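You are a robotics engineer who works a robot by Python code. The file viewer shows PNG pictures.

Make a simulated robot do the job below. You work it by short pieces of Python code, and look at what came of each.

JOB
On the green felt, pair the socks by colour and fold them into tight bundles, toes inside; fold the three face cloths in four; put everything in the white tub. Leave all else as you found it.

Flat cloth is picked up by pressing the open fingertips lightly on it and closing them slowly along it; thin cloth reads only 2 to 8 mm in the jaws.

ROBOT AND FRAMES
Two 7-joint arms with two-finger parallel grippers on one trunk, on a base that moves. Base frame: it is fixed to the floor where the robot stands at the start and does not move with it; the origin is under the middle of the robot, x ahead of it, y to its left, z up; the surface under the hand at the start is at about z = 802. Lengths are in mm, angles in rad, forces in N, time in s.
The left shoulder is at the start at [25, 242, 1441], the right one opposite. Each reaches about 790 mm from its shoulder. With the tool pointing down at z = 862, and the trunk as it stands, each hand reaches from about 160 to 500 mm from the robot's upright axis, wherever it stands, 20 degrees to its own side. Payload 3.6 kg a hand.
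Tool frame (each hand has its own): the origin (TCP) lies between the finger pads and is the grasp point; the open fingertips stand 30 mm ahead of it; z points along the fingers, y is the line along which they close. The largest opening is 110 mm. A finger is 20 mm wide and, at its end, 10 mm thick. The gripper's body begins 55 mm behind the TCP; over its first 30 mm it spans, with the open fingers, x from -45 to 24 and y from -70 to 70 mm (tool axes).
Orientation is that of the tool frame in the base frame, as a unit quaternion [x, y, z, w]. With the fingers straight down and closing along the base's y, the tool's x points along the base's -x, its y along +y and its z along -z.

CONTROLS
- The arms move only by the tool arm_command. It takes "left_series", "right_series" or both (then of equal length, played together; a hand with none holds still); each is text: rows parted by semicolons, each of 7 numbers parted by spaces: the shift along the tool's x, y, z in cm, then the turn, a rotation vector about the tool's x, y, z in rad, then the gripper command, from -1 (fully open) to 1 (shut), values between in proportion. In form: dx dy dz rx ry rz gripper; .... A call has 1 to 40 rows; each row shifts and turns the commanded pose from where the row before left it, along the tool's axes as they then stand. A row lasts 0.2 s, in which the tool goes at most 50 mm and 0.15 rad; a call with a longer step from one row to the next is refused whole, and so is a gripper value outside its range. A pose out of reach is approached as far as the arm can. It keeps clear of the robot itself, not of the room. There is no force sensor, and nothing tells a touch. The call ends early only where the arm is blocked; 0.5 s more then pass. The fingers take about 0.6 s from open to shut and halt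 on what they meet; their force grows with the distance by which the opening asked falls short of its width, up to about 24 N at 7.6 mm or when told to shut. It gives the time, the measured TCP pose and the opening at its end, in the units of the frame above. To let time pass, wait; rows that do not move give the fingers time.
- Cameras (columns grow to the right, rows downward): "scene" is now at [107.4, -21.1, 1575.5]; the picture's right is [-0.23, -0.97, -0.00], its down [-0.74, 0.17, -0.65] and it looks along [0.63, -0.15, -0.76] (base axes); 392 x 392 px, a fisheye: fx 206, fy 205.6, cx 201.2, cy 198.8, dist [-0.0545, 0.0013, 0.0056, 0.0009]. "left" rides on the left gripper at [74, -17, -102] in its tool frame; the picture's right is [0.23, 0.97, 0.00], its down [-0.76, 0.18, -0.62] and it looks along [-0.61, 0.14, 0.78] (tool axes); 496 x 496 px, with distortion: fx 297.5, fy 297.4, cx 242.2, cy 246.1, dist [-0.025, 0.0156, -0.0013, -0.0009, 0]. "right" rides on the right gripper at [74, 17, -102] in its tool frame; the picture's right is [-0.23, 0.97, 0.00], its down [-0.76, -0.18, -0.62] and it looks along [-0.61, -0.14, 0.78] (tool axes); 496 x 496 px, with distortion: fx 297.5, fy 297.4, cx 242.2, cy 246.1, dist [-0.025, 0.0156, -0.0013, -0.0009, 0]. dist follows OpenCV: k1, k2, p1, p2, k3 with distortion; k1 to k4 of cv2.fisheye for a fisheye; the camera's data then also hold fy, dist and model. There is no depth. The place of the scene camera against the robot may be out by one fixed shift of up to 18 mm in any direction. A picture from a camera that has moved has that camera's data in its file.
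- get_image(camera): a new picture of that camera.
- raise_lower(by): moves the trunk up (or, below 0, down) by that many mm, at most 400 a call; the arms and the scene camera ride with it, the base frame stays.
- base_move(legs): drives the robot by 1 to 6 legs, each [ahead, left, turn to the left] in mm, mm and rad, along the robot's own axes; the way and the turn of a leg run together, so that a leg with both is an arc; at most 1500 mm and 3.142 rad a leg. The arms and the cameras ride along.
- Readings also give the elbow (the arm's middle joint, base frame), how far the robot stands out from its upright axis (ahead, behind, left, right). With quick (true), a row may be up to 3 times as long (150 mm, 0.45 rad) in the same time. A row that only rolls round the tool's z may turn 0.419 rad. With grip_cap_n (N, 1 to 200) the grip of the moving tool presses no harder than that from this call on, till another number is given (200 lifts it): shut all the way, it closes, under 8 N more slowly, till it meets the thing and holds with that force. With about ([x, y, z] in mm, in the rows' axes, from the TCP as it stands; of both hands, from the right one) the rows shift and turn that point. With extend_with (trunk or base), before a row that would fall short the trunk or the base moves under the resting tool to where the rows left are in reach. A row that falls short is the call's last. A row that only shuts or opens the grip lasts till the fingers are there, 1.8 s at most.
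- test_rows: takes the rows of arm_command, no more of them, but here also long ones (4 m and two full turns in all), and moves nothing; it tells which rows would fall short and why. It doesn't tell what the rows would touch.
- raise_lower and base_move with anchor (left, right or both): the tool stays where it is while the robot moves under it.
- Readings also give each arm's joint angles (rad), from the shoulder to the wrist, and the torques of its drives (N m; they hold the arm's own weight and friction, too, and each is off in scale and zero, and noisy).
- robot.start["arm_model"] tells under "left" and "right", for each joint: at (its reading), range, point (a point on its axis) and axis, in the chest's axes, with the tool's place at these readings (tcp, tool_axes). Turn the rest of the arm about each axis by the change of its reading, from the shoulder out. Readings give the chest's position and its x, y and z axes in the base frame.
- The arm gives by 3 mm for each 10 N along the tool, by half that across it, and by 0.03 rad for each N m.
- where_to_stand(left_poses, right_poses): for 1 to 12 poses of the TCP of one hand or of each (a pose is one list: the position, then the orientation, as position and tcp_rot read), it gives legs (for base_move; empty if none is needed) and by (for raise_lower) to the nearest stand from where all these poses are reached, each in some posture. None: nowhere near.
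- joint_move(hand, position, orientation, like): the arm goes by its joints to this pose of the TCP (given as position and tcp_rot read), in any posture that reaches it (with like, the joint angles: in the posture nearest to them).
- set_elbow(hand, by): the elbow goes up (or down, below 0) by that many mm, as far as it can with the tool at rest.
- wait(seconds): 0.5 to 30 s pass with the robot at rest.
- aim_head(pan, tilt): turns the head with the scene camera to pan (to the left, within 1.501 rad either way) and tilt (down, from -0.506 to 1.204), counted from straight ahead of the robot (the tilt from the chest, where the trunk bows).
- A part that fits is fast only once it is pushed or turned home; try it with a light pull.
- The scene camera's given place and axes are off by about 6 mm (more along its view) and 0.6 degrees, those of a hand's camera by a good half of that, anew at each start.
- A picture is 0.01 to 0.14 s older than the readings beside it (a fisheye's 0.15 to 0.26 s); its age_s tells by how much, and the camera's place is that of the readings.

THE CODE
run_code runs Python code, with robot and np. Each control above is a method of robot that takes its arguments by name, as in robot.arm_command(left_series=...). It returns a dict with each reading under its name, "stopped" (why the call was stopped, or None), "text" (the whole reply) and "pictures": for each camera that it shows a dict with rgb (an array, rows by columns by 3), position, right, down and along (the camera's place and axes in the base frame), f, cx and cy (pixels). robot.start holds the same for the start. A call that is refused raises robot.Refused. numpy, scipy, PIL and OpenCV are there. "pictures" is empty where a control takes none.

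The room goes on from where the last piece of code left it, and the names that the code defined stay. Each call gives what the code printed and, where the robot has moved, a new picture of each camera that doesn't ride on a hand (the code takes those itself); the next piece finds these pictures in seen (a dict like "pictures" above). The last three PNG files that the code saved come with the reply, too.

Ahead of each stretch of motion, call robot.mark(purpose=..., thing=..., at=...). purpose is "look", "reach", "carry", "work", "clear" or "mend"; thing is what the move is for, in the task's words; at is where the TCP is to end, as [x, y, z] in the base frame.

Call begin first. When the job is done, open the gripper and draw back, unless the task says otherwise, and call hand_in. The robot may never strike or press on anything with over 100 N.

Request:
begin()

```text
The code runs in /workdir/runs/start0.
clock: 0.0
left_position: [430.6, 74.0, 1058.7]
left_tcp_rot: [0.0, 1.0, 0.0, -0.002]
left_opening: 109.9
left_joint angles: [0.435, -0.145, -0.382, 1.499, 1.037, -2.525, 1.424]
left_joint torques: [11.1, -4.94, 0.28, 5.59, -0.01, 0.06, -0.02]
left_elbow: [175.6, 185.7, 1175.9]
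right_position: [430.2, -372.6, 1044.3]
right_tcp_rot: [-0.001, 1.0, 0.0, 0.0]
right_opening: 110.0
right_joint angles: [0.75, 0.955, -1.035, 1.532, 1.623, -1.649, 0.988]
right_joint torques: [10.71, 5.87, 7.76, 3.58, -0.04, -0.07, 0.0]
right_elbow: [171.1, -479.4, 1303.8]
trunk travel left (down, up): [-555.0, 208.0]
robot x, y, heading: [-1.4, -2.4, 0.0]
stands out: [490.0, 270.0, 302.0, 556.0]
chest position: [5.8, -1.6, 1440.5]
chest axes: [[0.9999, 0.0, -0.0142], [0.0, 1.0, 0.0002], [0.0142, -0.0002, 0.9999]]
head pan, tilt: [-0.227, 0.867]
at 0 s; pictures: scene
```

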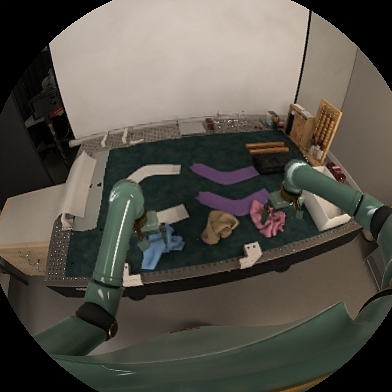

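```python
import numpy as np, cv2
from PIL import Image
print(robot.start.keys())
print(robot.start['arm_model'])
P={}
for c in ['scene','left','right']:
    r=robot.get_image(camera=c)
    p=r['pictures'][c]; P[c]=p
    print({k:v for k,v in p.items() if k!='rgb'})
    im=Image.fromarray(p['rgb']); im=im.resize((im.width*3,im.height*3) if c=='scene' else (im.width*2,im.height*2),Image.LANCZOS); im.save(f'{c}.png')
print(r['text'])
```

```text
dict_keys(['stopped', 'text', 'clock', 'left_position', 'left_tcp_rot', 'left_opening', 'left_joint angles', 'left_joint torques', 'left_elbow', 'right_position', 'right_tcp_rot', 'right_opening', 'right_joint angles', 'right_joint torques', 'right_elbow', 'trunk travel left (down, up)', 'robot x, y, heading', 'stands out', 'chest position', 'chest axes', 'head pan, tilt', 'pictures', 'arm_model'])
{'left': {'at': [0.43371, -0.14451, -0.3824, 1.49924, 1.03707, -2.52636, 1.42349], 'range': [[-1.15192, 2.96706], [-0.40143, 2.56563], [-2.56563, 2.56563], [0.03491, 2.51327], [-2.86234, 2.86234], [-2.86234, 2.86234], [-3.00197, 3.00197]], 'point': [[19.5, 173.9, 0.2], [19.5, 242.0, 0.2], [58.4, 228.5, -83.8], [173.2, 186.2, -267.1], [261.6, 147.9, -259.7], [427.5, 73.8, -186.5], [428.2, 73.8, -241.5]], 'axis': [[0.0, -1.0, 0.0002], [0.9073, 0.0001, 0.4206], [-0.4162, 0.1442, 0.8978], [-0.3947, -0.9181, -0.0355], [-0.8468, 0.3785, -0.3737], [-0.8632, -0.1277, 0.4884], [-0.0137, -0.0002, 0.9999]], 'slides': [False, False, False, False, False, False, False], 'tcp': [430.1, 73.8, -376.5], 'tool_axes': [[-0.9999, -0.0006, -0.0137], [-0.0006, 1.0, 0.0002], [0.0137, 0.0002, -0.9999]]}, 'right': {'at': [0.75136, 0.9547, -1.03446, 1.5317, 1.62281, -1.64864, 0.98786], 'range': [[-1.15192, 2.96706], [-0.40143, 2.56563], [-2.56563, 2.56563], [0.03491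, 2.51327], [-2.86234, 2.86234], [-2.86234, 2.86234], [-3.00197, 3.00197]], 'point': [[19.5, -173.4, 0.3], [19.5, -241.5, 0.3], [56.4, -317.8, -39.2], [167.4, -481.6, -136.1], [257.9, -463.2, -164.8], [427.7, -372.2, -200.1], [428.5, -372.3, -255.1]], 'axis': [[0.0, -1.0, 0.0002], [-0.7305, -0.0001, -0.6829], [0.3947, -0.8162, -0.422], [0.3431, -0.2952, 0.8917], [0.8672, 0.4644, -0.1799], [0.7305, -0.4765, -0.4892], [0.0143, -0.0011, -0.9999]], 'slides': [False, False, False, False, False, False, False], 'tcp': [430.4, -372.4, -390.1], 'tool_axes': [[-0.9999, -0.001, -0.0143], [-0.001, 1.0, -0.0011], [0.0143, -0.0011, -0.9999]]}}
{'position': array([ 107.4,  -21.1, 1575.5]), 'right': array([-2.250e-01, -9.744e-01, -1.000e-04]), 'down': array([-0.7437,  0.1718, -0.6461]), 'along': array([ 0.6295, -0.1453, -0.7633]), 'f': 206.0, 'cx': 201.2, 'cy': 198.8, 'fy': 205.6, 'dist': array([-0.0545,  0.0013,  0.0056,  0.0009]), 'model': 'fisheye', 'age_s': 0.228}
{'position': array([ 356.7,   56.8, 1160.4]), 'right': array([-0.2285,  0.9735,  0.0012]), 'down': array([0.7616, 0.1779, 0.6232]), 'along': array([ 0.6065,  0.1433, -0.782 ]), 'f': 297.5, 'cx': 242.2, 'cy': 246.1, 'fy': 297.4, 'dist': array([-0.025 ,  0.0156, -0.0013, -0.0009,  0.    ]), 'model': 'radial', 'age_s': 0.02}
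{'position': array([ 357.3, -356.7, 1147.3]), 'right': array([ 2.250e-01,  9.744e-01, -8.000e-04]), 'down': array([ 0.762 , -0.1754,  0.6233]), 'along': array([ 0.6072, -0.1409, -0.7819]), 'f': 297.5, 'cx': 242.2, 'cy': 246.1, 'fy': 297.4, 'dist': array([-0.025 ,  0.0156, -0.0013, -0.0009,  0.    ]), 'model': 'radial', 'age_s': 0.031}
taken
at 0 s; pictures: scene.png, left.png, right.png
```

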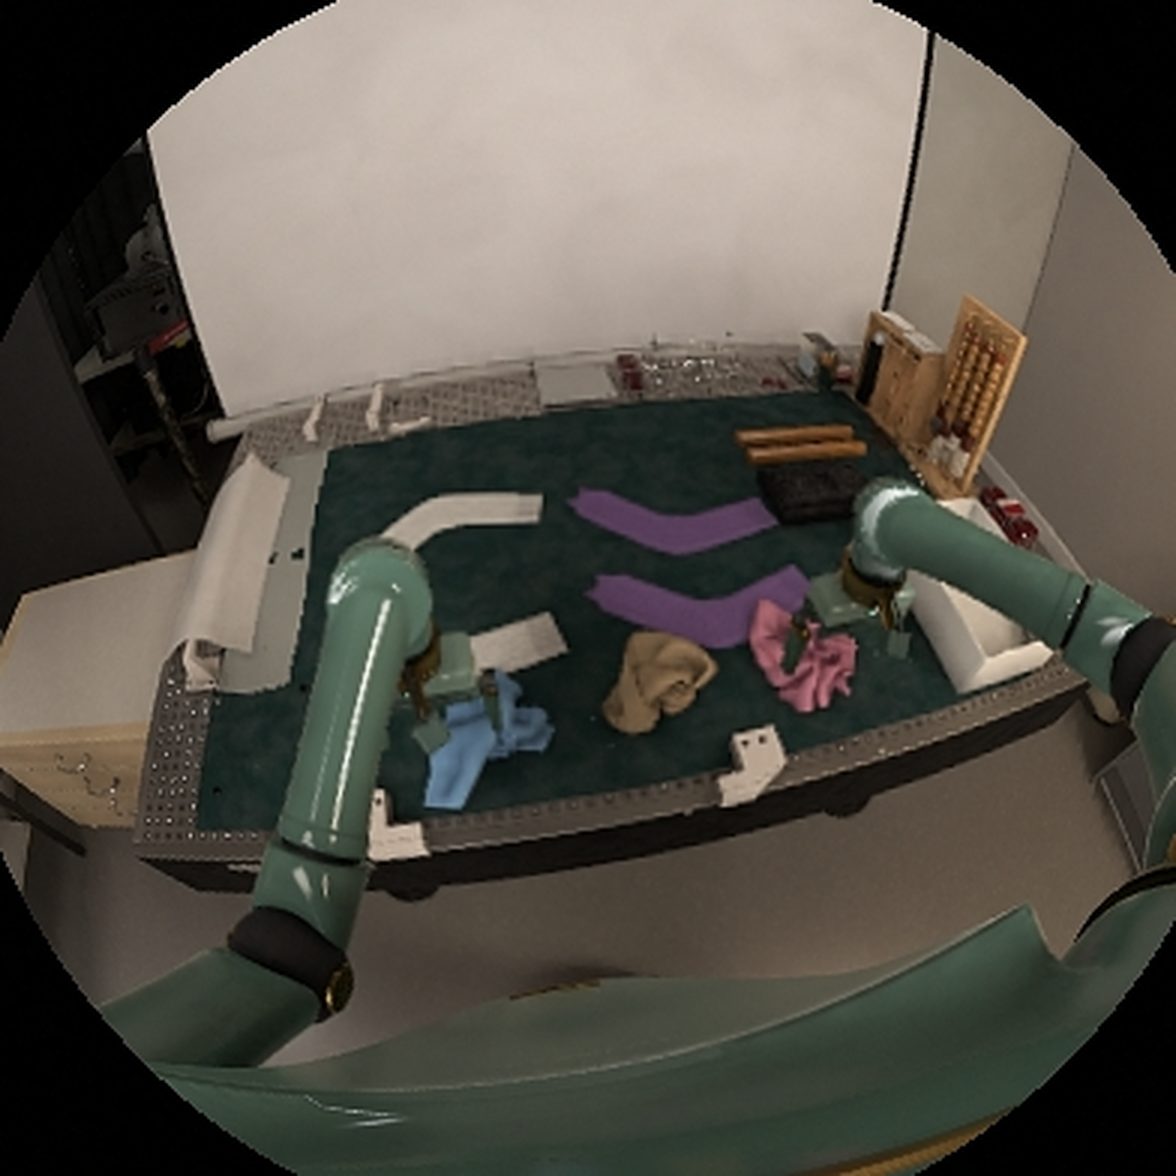

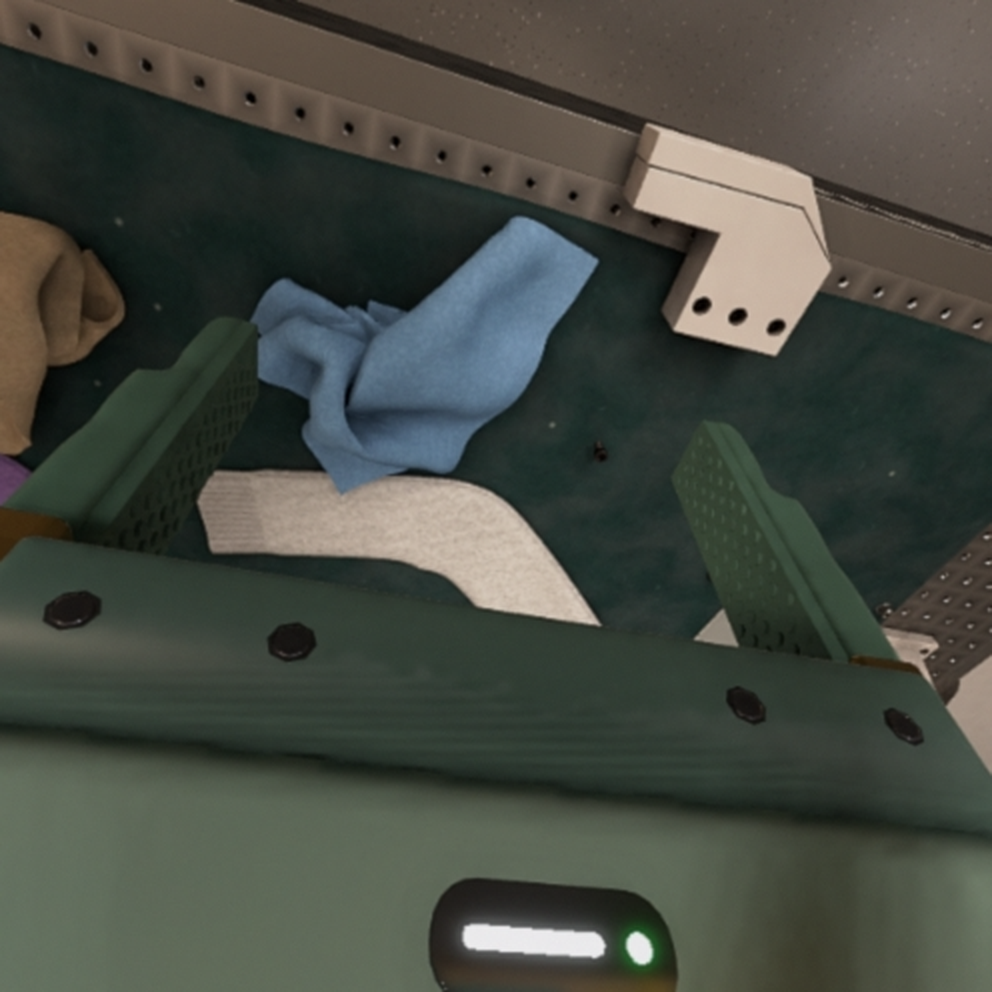

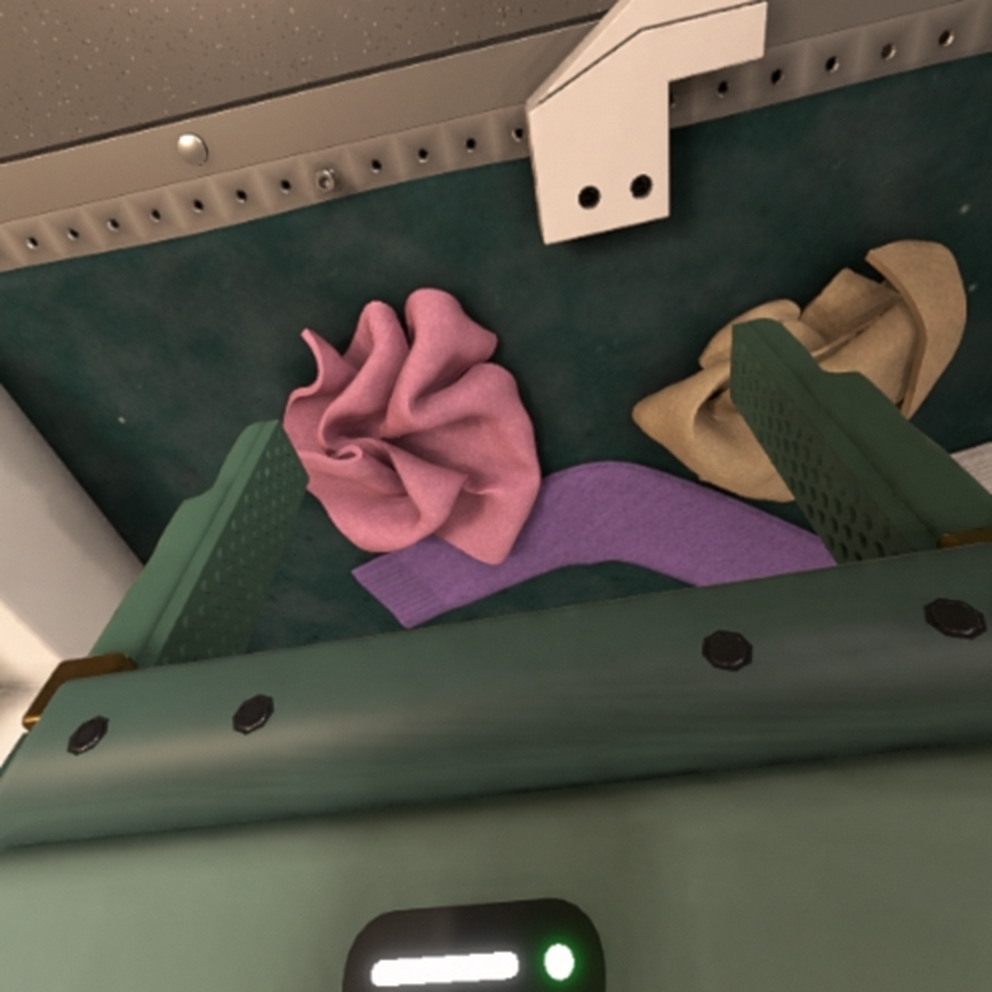

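```python
lib = r'''
import numpy as np, cv2
from PIL import Image, ImageDraw
from scipy.spatial.transform import Rotation as Rot, Slerp
ZT=802.0
def proj(p, X):
    X=np.atleast_2d(np.asarray(X,float))
    d=X-np.asarray(p['position'])
    x=d@np.asarray(p['right']); y=d@np.asarray(p['down']); z=d@np.asarray(p['along'])
    k=np.asarray(p['dist'])
    if p['model']=='fisheye':
        r=np.hypot(x,y)+1e-9; th=np.arctan2(r,z)
        td=th*(1+k[0]*th**2+k[1]*th**4+k[2]*th**6+k[3]*th**8)
        u=p['cx']+p['f']*td*x/r; v=p['cy']+p['fy']*td*y/r
        ok=th<1.3
    else:
        ok=z>1
        z=np.where(ok,z,1)
        a=x/z;b=y/z;r2=a*a+b*b
        ok&=r2<2.0
        g=1+k[0]*r2+k[1]*r2**2+k[4]*r2**3
        u=p['cx']+p['f']*(a*g+2*k[2]*a*b+k[3]*(r2+2*a*a)); v=p['cy']+p['fy']*(b*g+k[2]*(r2+2*b*b)+2*k[3]*a*b)
    u=np.where(ok,u,-1e4); v=np.where(ok,v,-1e4)
    return np.stack([u,v],1)
def ray(p,u,v):
    K=np.array([[p['f'],0,p['cx']],[0,p['fy'],p['cy']],[0,0,1.]])
    pts=np.array([[[u,v]]],float)
    if p['model']=='fisheye': a=cv2.fisheye.undistortPoints(pts,K,np.asarray(p['dist'],float))[0,0]
    else: a=cv2.undistortPoints(pts,K,np.asarray(p['dist'],float))[0,0]
    d=a[0]*np.asarray(p['right'])+a[1]*np.asarray(p['down'])+np.asarray(p['along'])
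    return d/np.linalg.norm(d)
def hit(p,u,v,z=ZT):
    d=ray(p,u,v); o=np.asarray(p['position']); return o+d*(z-o[2])/d[2]
def tri(*obs):
    A=np.zeros((3,3));b=np.zeros(3)
    for p,u,v in obs:
        d=ray(p,u,v);M=np.eye(3)-np.outer(d,d);A+=M;b+=M@np.asarray(p['position'])
    X=np.linalg.solve(A,b)
    return X,[float(np.linalg.norm(np.cross(X-np.asarray(p['position']),ray(p,u,v)))) for p,u,v in obs]
def ortho(p,x0,x1,y0,y1,s=1.0,z=ZT,grid=50,name=None,gain=1.0,gamma=0.8,pts=None):
    # top of image = x1 (far), left = y1
    H=int((x1-x0)*s);W=int((y1-y0)*s)
    xs=x1-(np.arange(H)+.5)/s; ys=y1-(np.arange(W)+.5)/s
    XX,YY=np.meshgrid(xs,ys,indexing='ij')
    uv=proj(p,np.stack([XX.ravel(),YY.ravel(),np.full(XX.size,z)],1)).astype(np.float32)
    im=cv2.remap(p['rgb'],uv[:,0].reshape(H,W),uv[:,1].reshape(H,W),cv2.INTER_CUBIC)
    im=(np.clip((im/255.*gain),0,1)**gamma*255).astype(np.uint8)
    I=Image.fromarray(im)
    if grid:
        d=ImageDraw.Draw(I,'RGBA')
        for x in range(int(np.ceil(x0/grid))*grid,int(x1)+1,grid):
            r=(x1-x)*s; d.line([(0,r),(W,r)],fill=(255,255,0,90 if x%100==0 else 40)); d.text((2,r+1),str(x),fill=(255,255,0,255))
        for y in range(int(np.ceil(y0/grid))*grid,int(y1)+1,grid):
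            c=(y1-y)*s; d.line([(c,0),(c,H)],fill=(255,255,0,90 if y%100==0 else 40)); d.text((c+2,2),str(y),fill=(255,255,0,255))
        if pts is not None:
            for q in pts:
                c=(y1-q[1])*s;r=(x1-q[0])*s; d.ellipse([c-4,r-4,c+4,r+4],outline=(255,0,0,255),width=2)
    if name: I.save(name)
    return I
def big(p,name,k=2,box=None,gamma=0.85,rot=False):
    a=(np.clip(p['rgb']/255.,0,1)**gamma*255).astype(np.uint8)
    I=Image.fromarray(a)
    if box: I=I.crop(box)
    I=I.resize((int(I.width*k),int(I.height*k)),Image.BICUBIC)
    if rot: I=I.rotate(180)
    if name: I.save(name)
    return I
'''
open('lib.py','w').write(lib); exec(lib)
ortho(P['scene'],250,1250,-900,700,s=0.9,name='a.png',grid=100)
ortho(P['left'],300,800,-250,500,s=1.5,name='b.png')
ortho(P['right'],300,800,-750,0,s=1.5,name='c.png')
```

```text
at 0 s; pictures: a.png, b.png, c.png
```

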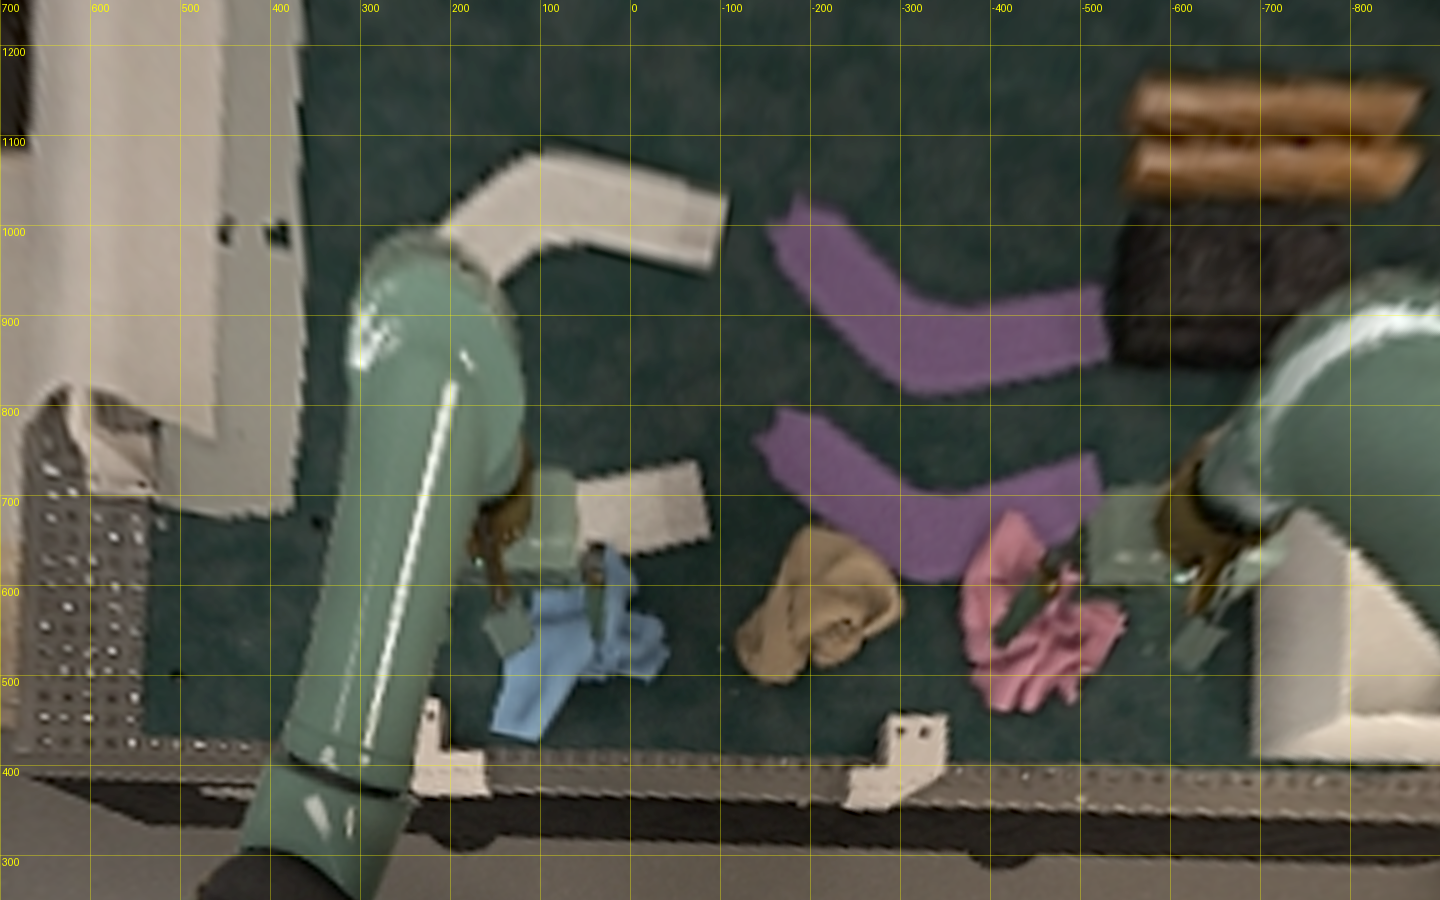

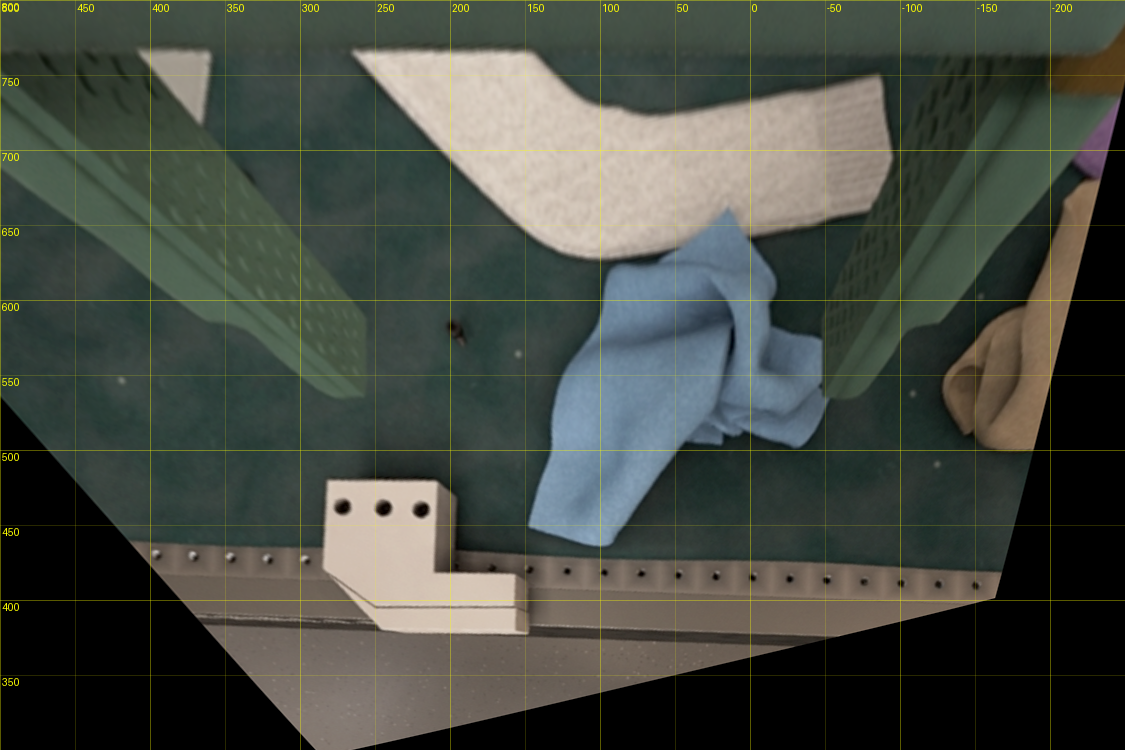

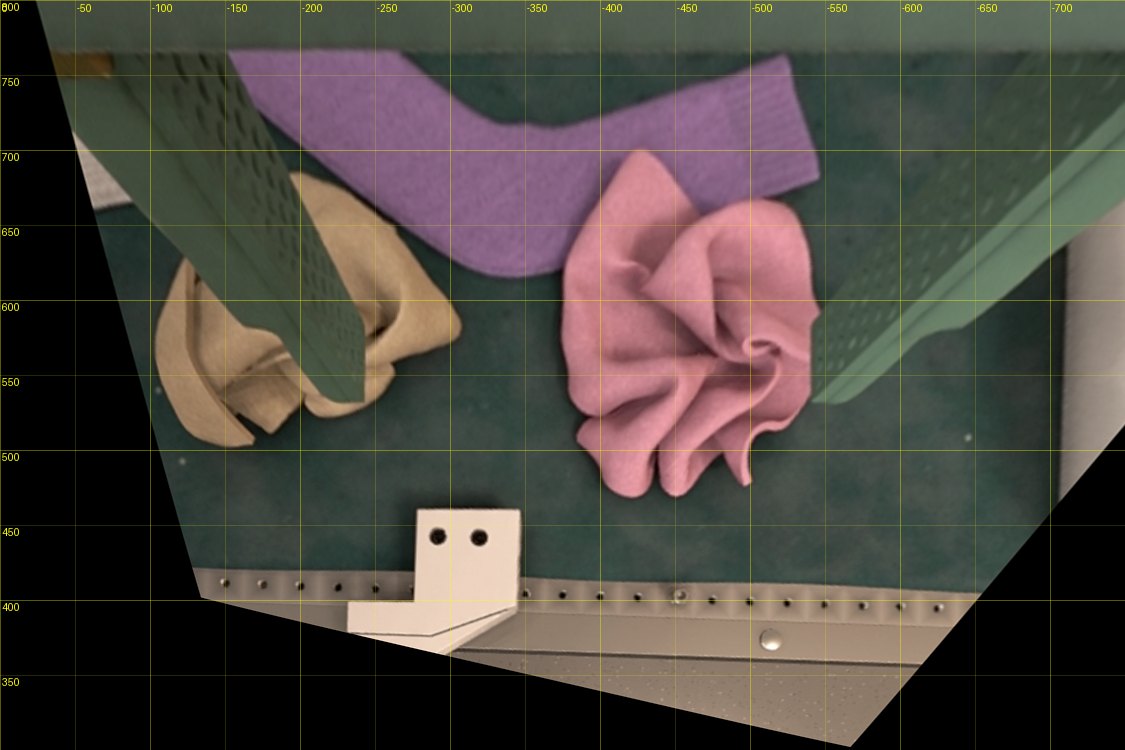

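```python
import time
q=[0,1,0,0]
def Q(yaw=0,tilt=0,tiltdir=0):
    # yaw about base z; tilt: fingers lean toward base direction tiltdir
    R=Rot.from_euler('z',yaw)*Rot.from_quat([0,1,0,0])
    ax=np.array([np.sin(tiltdir),-np.cos(tiltdir),0])
    return (Rot.from_rotvec(ax*tilt)*R)
print(Q(0,0.5).apply([0,0,1]))
for x in [550,650,750,850,950,1000,1050]:
  for t in [0,0.5]:
    r=robot.where_to_stand(left_poses=[[x,100,832]+list(Q(0,t).as_quat())])
    print(x,t,r['text'])
print(r)
```

```text
[ 0.47942554  0.         -0.87758256]
550 0 legs: []
by: -400.0
550 0.5 legs: []
by: -300.0
650 0 legs: [[75.0, 0.0, 0.0]]
by: -400.0
650 0.5 legs: []
by: -400.0
750 0 legs: [[150.0, -75.0, 0.0]]
by: -400.0
750 0.5 legs: [[75.0, 0.0, 0.0]]
by: -400.0
850 0 legs: [[150.0, 0.0, 0.0], [0.0, 0.0, -0.524]]
by: -400.0
850 0.5 legs: [[150.0, -75.0, 0.0]]
by: -400.0
950 0 legs: [[150.0, 75.0, 0.0], [0.0, 0.0, -1.047]]
by: -400.0
950 0.5 legs: [[150.0, 0.0, 0.0], [0.0, 0.0, -0.524]]
by: -400.0
1000 0 legs: [[225.0, 300.0, 0.0], [0.0, 0.0, -1.571]]
by: -300.0
1000 0.5 legs: [[150.0, 75.0, 0.0], [0.0, 0.0, -1.047]]
by: -400.0
1050 0 legs: None
by: None
1050 0.5 legs: [[150.0, 75.0, 0.0], [0.0, 0.0, -1.047]]
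by: -400.0
{'stopped': None, 'text': 'legs: [[150.0, 75.0, 0.0], [0.0, 0.0, -1.047]]\nby: -400.0', 'legs': [[150.0, 75.0, 0.0], [0.0, 0.0, -1.047]], 'by': -400.0, 'pictures': {}}
at 0 s; pictures: scene
```

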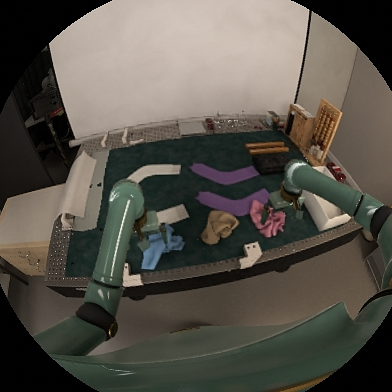

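```python
for x in [500,540,570,600,620,650,700,750,800,900]:
    dx=-(x-430.6)/10; dy=(242-74)/10; dz=(1058.7-832)/10
    r=robot.test_rows(left_series=f"{dx} {dy} {dz} 0 0 0 -1")
    print(x, r['text'])
print(r.keys())
print(hit(P['scene'],560/3,985/3,0),hit(P['scene'],560/3,985/3,300),hit(P['scene'],410/3,898/3,0),hit(P['scene'],410/3,898/3,500))
```

```text
500 left hand would fall short: row 1 (row 1: the arm is stretched; short by 45.0 mm and 0.0 rad; the last pose is in reach with the trunk moved by -150.0 mm; with extend_with the robot looks for a place from which the rows are in reach)
540 left hand would fall short: row 1 (row 1: the arm is stretched; short by 84.0 mm and 0.0 rad; the last pose is in reach with the trunk moved by -200.0 mm; with extend_with the robot looks for a place from which the rows are in reach)
570 left hand would fall short: row 1 (row 1: the arm is stretched; short by 111.0 mm and 0.0 rad; the last pose is in reach with the trunk moved by -200.0 mm; with extend_with the robot looks for a place from which the rows are in reach)
600 left hand would fall short: row 1 (row 1: the arm is stretched; short by 139.0 mm and 0.0 rad; the last pose is in reach with the trunk moved by -250.0 mm; with extend_with the robot looks for a place from which the rows are in reach)
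620 left hand would fall short: row 1 (row 1: the arm is stretched; short by 155.0 mm and 0.0 rad; the last pose is in reach with the trunk moved by -300.0 mm; with extend_with the robot looks for a place from which the rows are in reach)
650 left hand would fall short: row 1 (row 1: the arm is stretched; short by 181.0 mm and 0.0 rad; the last pose is in reach with the trunk moved by -350.0 mm; with extend_with the robot looks for a place from which the rows are in reach)
700 left hand would fall short: row 1 (row 1: the arm is stretched; short by 223.0 mm and 0.0 rad; the last pose is in reach with the trunk moved by -450.0 mm; with extend_with the robot looks for a place from which the rows are in reach)
750 left hand would fall short: row 1 (row 1: the arm is stretched; short by 267.0 mm and 0.0 rad; the last pose is in reach with the trunk moved by -450.0 mm; with extend_with the robot looks for a place from which the rows are in reach)
800 left hand would fall short: row 1 (row 1: the arm is stretched; short by 310.0 mm and 0.0 rad; no clear posture reaches the last pose from here; it does with the base 200.0 mm ahead and 0.0 to the left and the trunk moved by -300.0; with extend_with the robot looks for a place from which the rows are in reach)
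900 left hand would fall short: row 1 (row 1: the arm is stretched; short by 399.0 mm and 0.0 rad; no clear posture reaches the last pose from here; it does with the base 300.0 mm ahead and 0.0 to the left and the trunk moved by -300.0; with extend_with the robot looks for a place from which the rows are in reach)
dict_keys(['stopped', 'text', 'left hand would fall short', 'pictures'])
[218.9692387   62.37036832   0.        ] [197.72469943  46.47629628 300.        ] [512.38891877 404.86216508   0.        ] [383.8618103  269.67899622 500.        ]
at 0 s; pictures: scene
```

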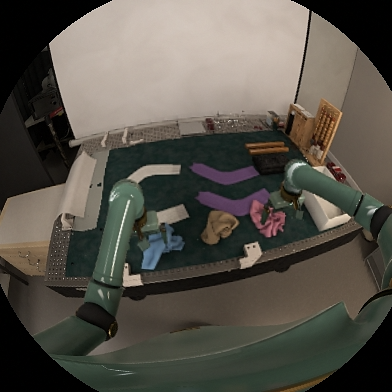

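```python
import re
def probe(x,y,z,tilt=0):
    dx=-(x-430.6)/10; dy=(y-74)/10; dz=(1058.7-z)/10
    rv=(Q().inv()*Q(0,tilt)).as_rotvec()
    r=robot.test_rows(left_series=f"{dx} {dy} {dz} {rv[0]} {rv[1]} {rv[2]} -1")
    t=r['text']; i=t.find('rad;')
    return t[i+4:].split('; with extend')[0]
for x in [580,590,610,630,640,660,670,680,690,760,770,780,790]:
    print(x,probe(x,242,832))
for x in [800,850,900,930,960]:
    print(x,'t0.8',probe(x,242,823,0.8))
```

```text
580  the last pose is in reach with the trunk moved by -250.0 mm
590  the last pose is in reach with the trunk moved by -250.0 mm
610  the last pose is in reach with the trunk moved by -300.0 mm
630  the last pose is in reach with the trunk moved by -300.0 mm
640  the last pose is in reach with the trunk moved by -350.0 mm
660  the last pose is in reach with the trunk moved by -350.0 mm
670  the last pose is in reach with the trunk moved by -400.0 mm
680  the last pose is in reach with the trunk moved by -400.0 mm
690  the last pose is in reach with the trunk moved by -450.0 mm
760  the last pose is in reach with the trunk moved by -500.0 mm
770  the last pose is in reach with the trunk moved by -500.0 mm
780  the last pose is in reach with the trunk moved by -550.0 mm
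790  no clear posture reaches the last pose from here; it does with the base 200.0 mm ahead and 0.0 to the left and the trunk moved by -300.0
800 t0.8  the last pose is in reach with the trunk moved by -400.0 mm
850 t0.8  the last pose is in reach with the trunk moved by -500.0 mm
900 t0.8  the last pose is in reach with the trunk moved by -500.0 mm
930 t0.8  the last pose is in reach with the trunk moved by -550.0 mm
960 t0.8  no clear posture reaches the last pose from here; it does with the base 300.0 mm ahead and 0.0 to the left and the trunk moved by -300.0
at 0 s; pictures: scene
```

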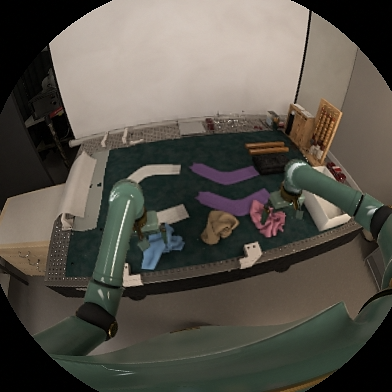

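```python
robot.mark(purpose="reach",thing="white socks",at=[580,160,1058])
r=robot.raise_lower(by=-300,anchor='both')
print(r['text'])
```

```text
clock: 1.0
left_position: [430.3, 74.3, 1058.2]
left_tcp_rot: [0.0, 1.0, 0.0, -0.002]
left_opening: 109.9
left_joint angles: [0.433, -0.169, -0.356, 1.52, 1.052, -2.59, 1.447]
left_joint torques: [11.48, -6.21, 0.29, 5.53, 0.07, -0.05, -0.02]
left_elbow: [176.8, 181.6, 1163.8]
left hand out of reach, approached as far as the arm can: row 1
right_position: [431.1, -373.1, 1043.6]
right_tcp_rot: [-0.001, 1.0, -0.001, 0.0]
right_opening: 110.0
right_joint angles: [0.763, 0.967, -1.03, 1.555, 1.642, -1.674, 1.007]
right_joint torques: [10.21, 5.35, 7.79, 3.57, -0.05, -0.04, -0.04]
right_elbow: [167.9, -485.5, 1300.5]
trunk travel left (down, up): [-543.0, 220.0]
robot x, y, heading: [-1.4, -2.4, 0.0]
stands out: [489.0, 270.0, 303.0, 558.0]
chest position: [6.6, 0.2, 1432.5]
chest axes: [[0.9999, 0.0, -0.016], [0.0, 1.0, 0.0], [0.016, 0.0, 0.9999]]
head pan, tilt: [-0.227, 0.867]
at 1 s; pictures: scene
```

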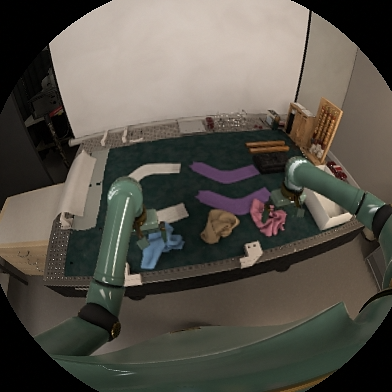

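```python
lib2=r'''
from scipy.optimize import least_squares
AM=robot.start['arm_model']
def fk(h,q):
    m=AM[h]; R=np.eye(3); t=np.zeros(3); pts=[]
    for i in range(7):
        p=np.array(m['point'][i]); a=np.array(m['axis'][i]); a=a/np.linalg.norm(a)
        pts.append(R@p+t)
        Ri=Rot.from_rotvec(a*(q[i]-m['at'][i])).as_matrix()
        t=t+R@(p-Ri@p); R=R@Ri
    return R@np.array(m['tcp'])+t, R@np.array(m['tool_axes']).T, np.array(pts)
def chest(r): return np.array(r['chest position']), np.array(r['chest axes']).T
def ik(h,pos,R,ch,q0,elz=None,lim6=2.6):
    c,C=ch; p=C.T@(np.array(pos,float)-c); Rm=C.T@R.as_matrix()
    rg=np.array(AM[h]['range']).copy(); rg[:,0]+=0.03; rg[:,1]-=0.03; rg[5]=[-lim6,lim6]
    def f(q):
        a,B,pts=fk(h,q)
        e=[*(a-p),*(200*Rot.from_matrix(B@Rm.T).as_rotvec())]
        if elz is not None: e.append(0.03*((C@pts[3]+c)[2]-elz))
        else: e+=list(0.3*(q-q0))
        return e
    s=least_squares(f,np.clip(q0,rg[:,0]+1e-3,rg[:,1]-1e-3),bounds=(rg[:,0],rg[:,1]),max_nfev=60)
    return s.x,float(np.linalg.norm(s.fun[:6])),C@fk(h,s.x)[2][3]+c
def Q(yaw=0,tilt=0,tiltdir=0):
    R=Rot.from_euler('z',yaw)*Rot.from_quat([0,1,0,0])
    ax=np.array([np.sin(tiltdir),-np.cos(tiltdir),0])
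    return (Rot.from_rotvec(ax*tilt)*R)
'''
open('lib2.py','w').write(lib2); exec(lib2)
np.set_printoptions(precision=2,suppress=True,linewidth=160)
c,C=chest(r)
for h in ['left','right']:
    a,B,pts=fk(h,r[h+'_joint angles']); print(C@a+c, r[h+'_position'], C@pts[3]+c, r[h+'_elbow'])
qL=np.array(r['left_joint angles']); qR=np.array(r['right_joint angles'])
for ez in [1200,1250,1300,1350]:
    print(ez,*ik('left',r['left_position'],Q(),(c,C),qL,ez))
ch2=(np.array([40,0,1141.]),Rot.from_euler('y',0.05).as_matrix())
for pos in [(430,74,1058),(430,250,1058),(430,250,1000),(430,250,832),(300,100,832),(400,0,832),(450,100,1100)]:
  for ez in [1000,1100,1200]:
    print(pos,ez,*ik('left',pos,Q(),ch2,np.array([0.75,0.95,-1.03,1.53,1.62,-1.65,0.99]),ez))
```

```text
[ 430.75   74.15 1058.51] [430.3, 74.3, 1058.2] [ 175.03  179.6  1163.89] [176.8, 181.6, 1163.8]
[ 430.86 -372.11 1045.38] [431.1, -373.1, 1043.6] [ 171.44 -483.89 1297.73] [167.9, -485.5, 1300.5]
1200 [ 0.38 -0.37 -0.13  1.52  0.68 -2.51  1.14] 0.015448509486272351 [ 155.7   125.26 1172.16]
1250 [ 0.38 -0.37 -0.13  1.52  0.68 -2.51  1.14] 0.04319371533123321 [ 155.74  125.27 1172.17]
1300 [ 0.38 -0.37 -0.13  1.52  0.68 -2.51  1.14] 0.07095592287622748 [ 155.77  125.27 1172.19]
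1350 [ 0.38 -0.37 -0.13  1.52  0.68 -2.51  1.14] 0.09873516484978971 [ 155.81  125.27 1172.21]
(430, 74, 1058) 1000 [ 1.56  0.37 -1.15  1.79  2.67 -2.6   2.48] 0.1877598160190729 [ 359.91  330.81 1133.84]
(430, 74, 1058) 1100 [ 1.56  0.37 -1.15  1.79  2.67 -2.6   2.48] 0.04777314774904652 [ 359.93  330.76 1134.06]
(430, 74, 1058) 1200 [ 1.81  0.44 -1.46  1.79  2.52 -2.13  2.11] 2.127311430257222e-13 [ 348.39  347.56 1200.  ]
(430, 250, 1058) 1000 [ 1.52  0.89 -1.08  1.95  2.73 -2.6   2.13] 0.18642795346545457 [ 277.26  467.15 1132.15]
(430, 250, 1058) 1100 [ 1.52  0.89 -1.09  1.95  2.73 -2.6   2.13] 0.04566497820259681 [ 277.3   467.11 1132.37]
(430, 250, 1058) 1200 [ 1.92  0.94 -1.59  1.95  2.55 -2.12  1.75] 3.4652881127929766e-13 [ 257.43  477.43 1200.  ]
(430, 250, 1000) 1000 [ 1.26  0.87 -0.95  2.    2.56 -2.6   2.11] 0.11109550994385836 [ 270.93  464.97 1078.9 ]
(430, 250, 1000) 1100 [ 1.37  0.91 -1.09  2.    2.47 -2.42  1.98] 5.1239151722812285e-12 [ 268.01  472.4  1100.  ]
(430, 250, 1000) 1200 [ 1.95  0.95 -1.82  2.    2.34 -1.84  1.6 ] 1.3945558245521015e-13 [ 254.4   479.95 1200.  ]
(430, 250, 832) 1000 [ 0.87  0.86 -1.01  1.93  1.83 -2.09  1.62] 1.239892246590954e-12 [ 233.61  461.56 1000.  ]
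(430, 250, 832) 1100 [ 1.45  0.93 -1.75  1.93  1.82 -1.57  1.5 ] 8.217955095658365e-13 [ 265.22  474.9  1100.  ]
(430, 250, 832) 1200 [ 1.96  0.73 -2.43  1.94  1.89 -1.05  1.37] 1.5860130605316777e-13 [ 297.95  436.28 1200.  ]
(300, 100, 832) 1000 [ 1.08  0.58 -1.49  2.28  1.8  -2.09  2.37] 2.3742440968578996e-12 [ 298.28  388.63 1000.  ]
(300, 100, 832) 1100 [ 1.51  0.53 -1.92  2.28  1.7  -1.59  2.28] 9.141342991788268e-12 [ 339.9  375.9 1100. ]
(300, 100, 832) 1200 [ 1.88  0.33 -2.3   2.28  1.62 -1.09  2.24] 7.968709465172032e-13 [ 356.71  321.14 1200.  ]
(400, 0, 832) 1000 [ 1.14  0.22 -1.4   1.73  1.82 -2.09  2.15] 4.6236699597658985e-12 [ 336.88  281.66 1000.  ]
(400, 0, 832) 1100 [ 1.52  0.2  -1.83  1.73  1.88 -1.56  2.02] 3.6257573440371556e-13 [ 368.26  276.98 1100.  ]
(400, 0, 832) 1200 [ 1.87  0.02 -2.25  1.73  2.04 -1.03  1.83] 1.7530309580213015e-12 [ 366.65  225.87 1200.  ]
(450, 100, 1100) 1000 [ 1.7   0.43 -1.18  1.69  2.76 -2.6   2.37] 0.24233952073659423 [ 352.95  346.72 1173.22]
(450, 100, 1100) 1100 [ 1.7   0.43 -1.19  1.69  2.76 -2.6   2.37] 0.10272585770941663 [ 352.95  346.67 1173.44]
(450, 100, 1100) 1200 [ 1.8   0.46 -1.33  1.69  2.68 -2.38  2.18] 2.6621995545410586e-13 [ 345.71  354.6  1200.  ]
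at 1 s; pictures: none, as the robot has not moved
```

```python
q1,e,el=ik('left',(440,240,1050),Q(),(c,C),qR,1370); print(q1,e,el)
robot.mark(purpose="reach",thing="white socks",at=[440,240,1050])
r=robot.joint_move(hand='left',position=[440,240,1050],orientation=[0,1,0,0],like=list(map(float,q1)))
print(r['text'])
```

```text
[ 1.37  0.74 -1.89  1.62  1.74 -1.32  1.32] 4.709071779684897e-13 [ 267.15  432.44 1370.  ]
clock: 3.7
left_position: [440.8, 240.2, 1049.7]
left_tcp_rot: [0.0, 1.0, 0.001, -0.001]
left_opening: 109.9
left_joint angles: [1.354, 0.749, -1.854, 1.625, 1.74, -1.354, 1.33]
left_joint torques: [11.83, 0.38, 7.06, 0.9, -0.06, 0.03, -0.04]
left_elbow: [265.1, 432.9, 1365.4]
right_position: [430.4, -372.1, 1044.6]
right_tcp_rot: [-0.001, 1.0, 0.0, 0.0]
right_opening: 110.0
right_joint angles: [0.766, 0.97, -1.028, 1.562, 1.649, -1.681, 1.012]
right_joint torques: [11.21, 6.08, 7.92, 4.0, 0.08, -0.15, 0.03]
right_elbow: [174.1, -486.0, 1296.7]
trunk travel left (down, up): [-543.0, 220.0]
robot x, y, heading: [-1.4, -2.4, 0.0]
stands out: [495.0, 270.0, 507.0, 559.0]
chest position: [7.2, 0.7, 1428.9]
chest axes: [[0.9999, 0.0, -0.0167], [0.0, 1.0, 0.0002], [0.0167, -0.0002, 0.9999]]
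head pan, tilt: [-0.227, 0.867]
at 4 s; pictures: scene
```

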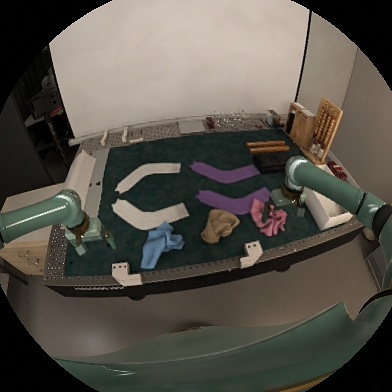

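```python
def avg(cam,n=6):
    ps=[robot.get_image(camera=cam)['pictures'][cam] for i in range(n)]
    p=dict(ps[-1]); p['rgb']=np.mean([x['rgb'].astype(float) for x in ps],0).round().astype(np.uint8); return p
S0=avg('scene')
ortho(S0,300,1250,-1100,500,s=0.9,name='a.png',grid=100)
big(S0,'b.png',k=6,box=(220,110,392,260))
r=robot.raise_lower(by=-290,anchor='both')
print(r['text'])
```

```text
clock: 8.5
left_position: [440.4, 241.1, 1051.3]
left_tcp_rot: [0.0, 1.0, 0.001, -0.001]
left_opening: 109.9
left_joint angles: [2.203, 0.946, -1.761, 2.033, 2.517, -1.969, 1.712]
left_joint torques: [10.13, -3.93, 7.12, -1.9, -0.08, 0.05, -0.07]
left_elbow: [276.6, 475.7, 1220.5]
right_position: [431.1, -373.1, 1046.3]
right_tcp_rot: [0.0, 1.0, 0.0, 0.0]
right_opening: 110.0
right_joint angles: [1.6, 1.253, -1.051, 1.977, 2.651, -2.494, 1.709]
right_joint torques: [8.74, 1.29, 8.09, 0.58, -0.1, 0.0, -0.07]
right_elbow: [210.8, -530.7, 1131.6]
trunk travel left (down, up): [-253.0, 510.0]
robot x, y, heading: [-1.4, -2.4, 0.0]
stands out: [495.0, 270.0, 546.0, 602.0]
chest position: [68.4, -0.5, 1141.7]
chest axes: [[0.9817, 0.0, -0.1907], [0.0, 1.0, 0.0], [0.1907, 0.0, 0.9817]]
head pan, tilt: [-0.227, 0.867]
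at 8 s; pictures: scene, a.png, b.png
```

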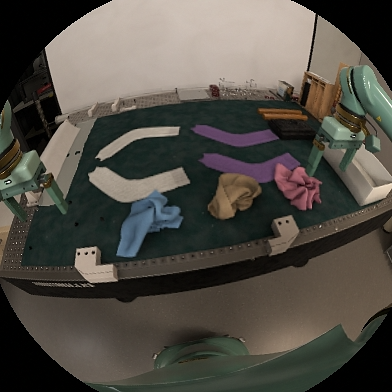

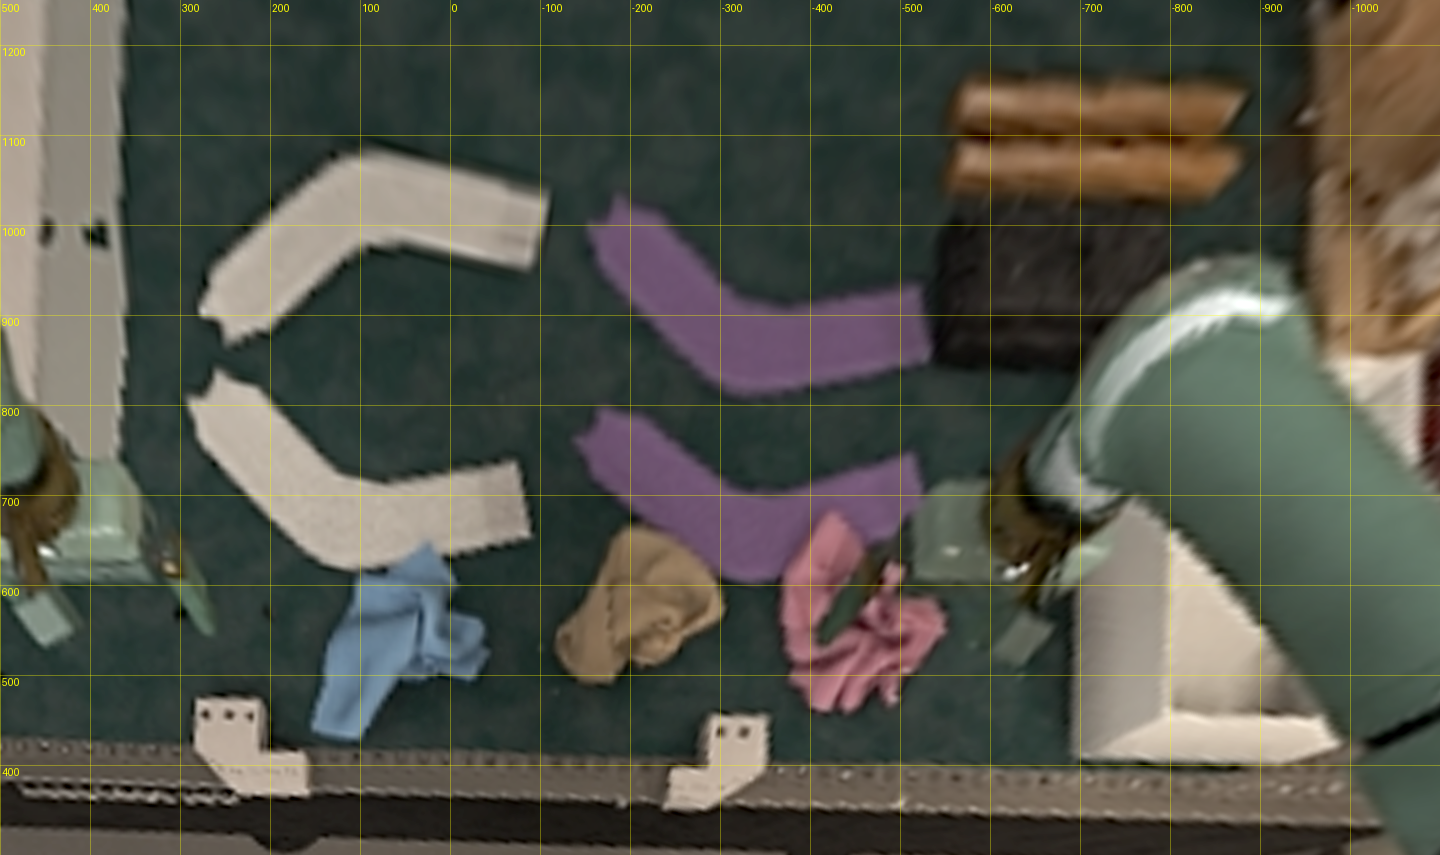

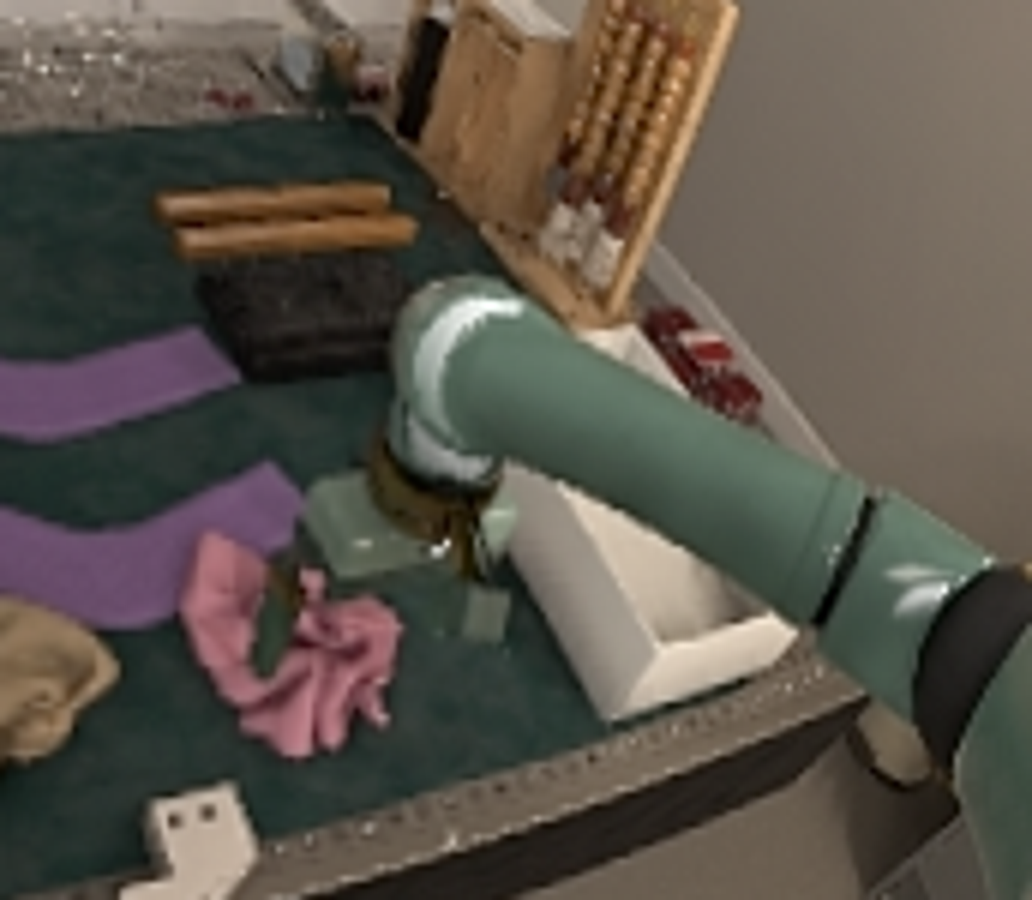

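```python
S1=avg('scene'); print({k:v for k,v in S1.items() if k!='rgb'})
big(S1,'a.png',k=3)
ortho(S1,300,1250,-1100,500,s=0.9,name='b.png',grid=100)
def pose(p,R): return [float(x) for x in p]+[float(x) for x in R.as_quat()]
for t in [0,0.3,0.5,0.65]:
    print(t,'W',robot.where_to_stand(left_poses=[pose((895,250,830),Q(0,t))],right_poses=[pose((985,-85,830),Q(0,t))])['text'])
    print(t,'P',robot.where_to_stand(left_poses=[pose((985,-190,830),Q(0,t))],right_poses=[pose((885,-515,830),Q(0,t))])['text'])
for x in [700,750,800,850,900,950,1000]:
    print(x,robot.where_to_stand(left_poses=[pose((x,242,832),Q())],right_poses=[pose((x,-242,832),Q())])['text'])
for z in [0,200,300,400]: print(hit(S1,203,333,z),hit(S1,155,358,z),hit(S1,247,350,z))
```

```text
{'position': array([ 188.9,  -20.9, 1272.4]), 'right': array([-0.23, -0.97,  0.  ]), 'down': array([-0.74,  0.17, -0.65]), 'along': array([ 0.63, -0.15, -0.76]), 'f': 206.0, 'cx': 201.2, 'cy': 198.8, 'fy': 205.6, 'dist': array([-0.05,  0.  ,  0.01,  0.  ]), 'model': 'fisheye', 'age_s': 0.219}
0 W legs: None
by: None
0 P legs: None
by: None
0.3 W legs: None
by: None
0.3 P legs: None
by: None
0.5 W legs: None
by: None
0.5 P legs: None
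by: None
0.65 W legs: [[150.0, 0.0, 0.0], [0.0, 0.0, 0.262]]
by: -100.0
0.65 P legs: None
by: None
700 legs: [[150.0, 0.0, 0.0]]
by: 0.0
750 legs: [[150.0, 0.0, 0.0]]
by: -100.0
800 legs: [[150.0, 0.0, 0.0]]
by: -100.0
850 legs: [[150.0, 0.0, 0.0]]
by: -100.0
900 legs: None
by: None
950 legs: None
by: None
1000 legs: None
by: None
[228.97 -40.98   0.  ] [109.15 274.7    0.  ] [  42.28 -263.11    0.  ]
[222.67 -37.82 200.  ] [121.69 228.24 200.  ] [  65.32 -225.04  200.  ]
[219.52 -36.24 300.  ] [127.96 205.01 300.  ] [  76.85 -206.    300.  ]
[216.37 -34.66 400.  ] [134.22 181.78 400.  ] [  88.37 -186.97  400.  ]
at 8 s; pictures: scene, a.png, b.png
```

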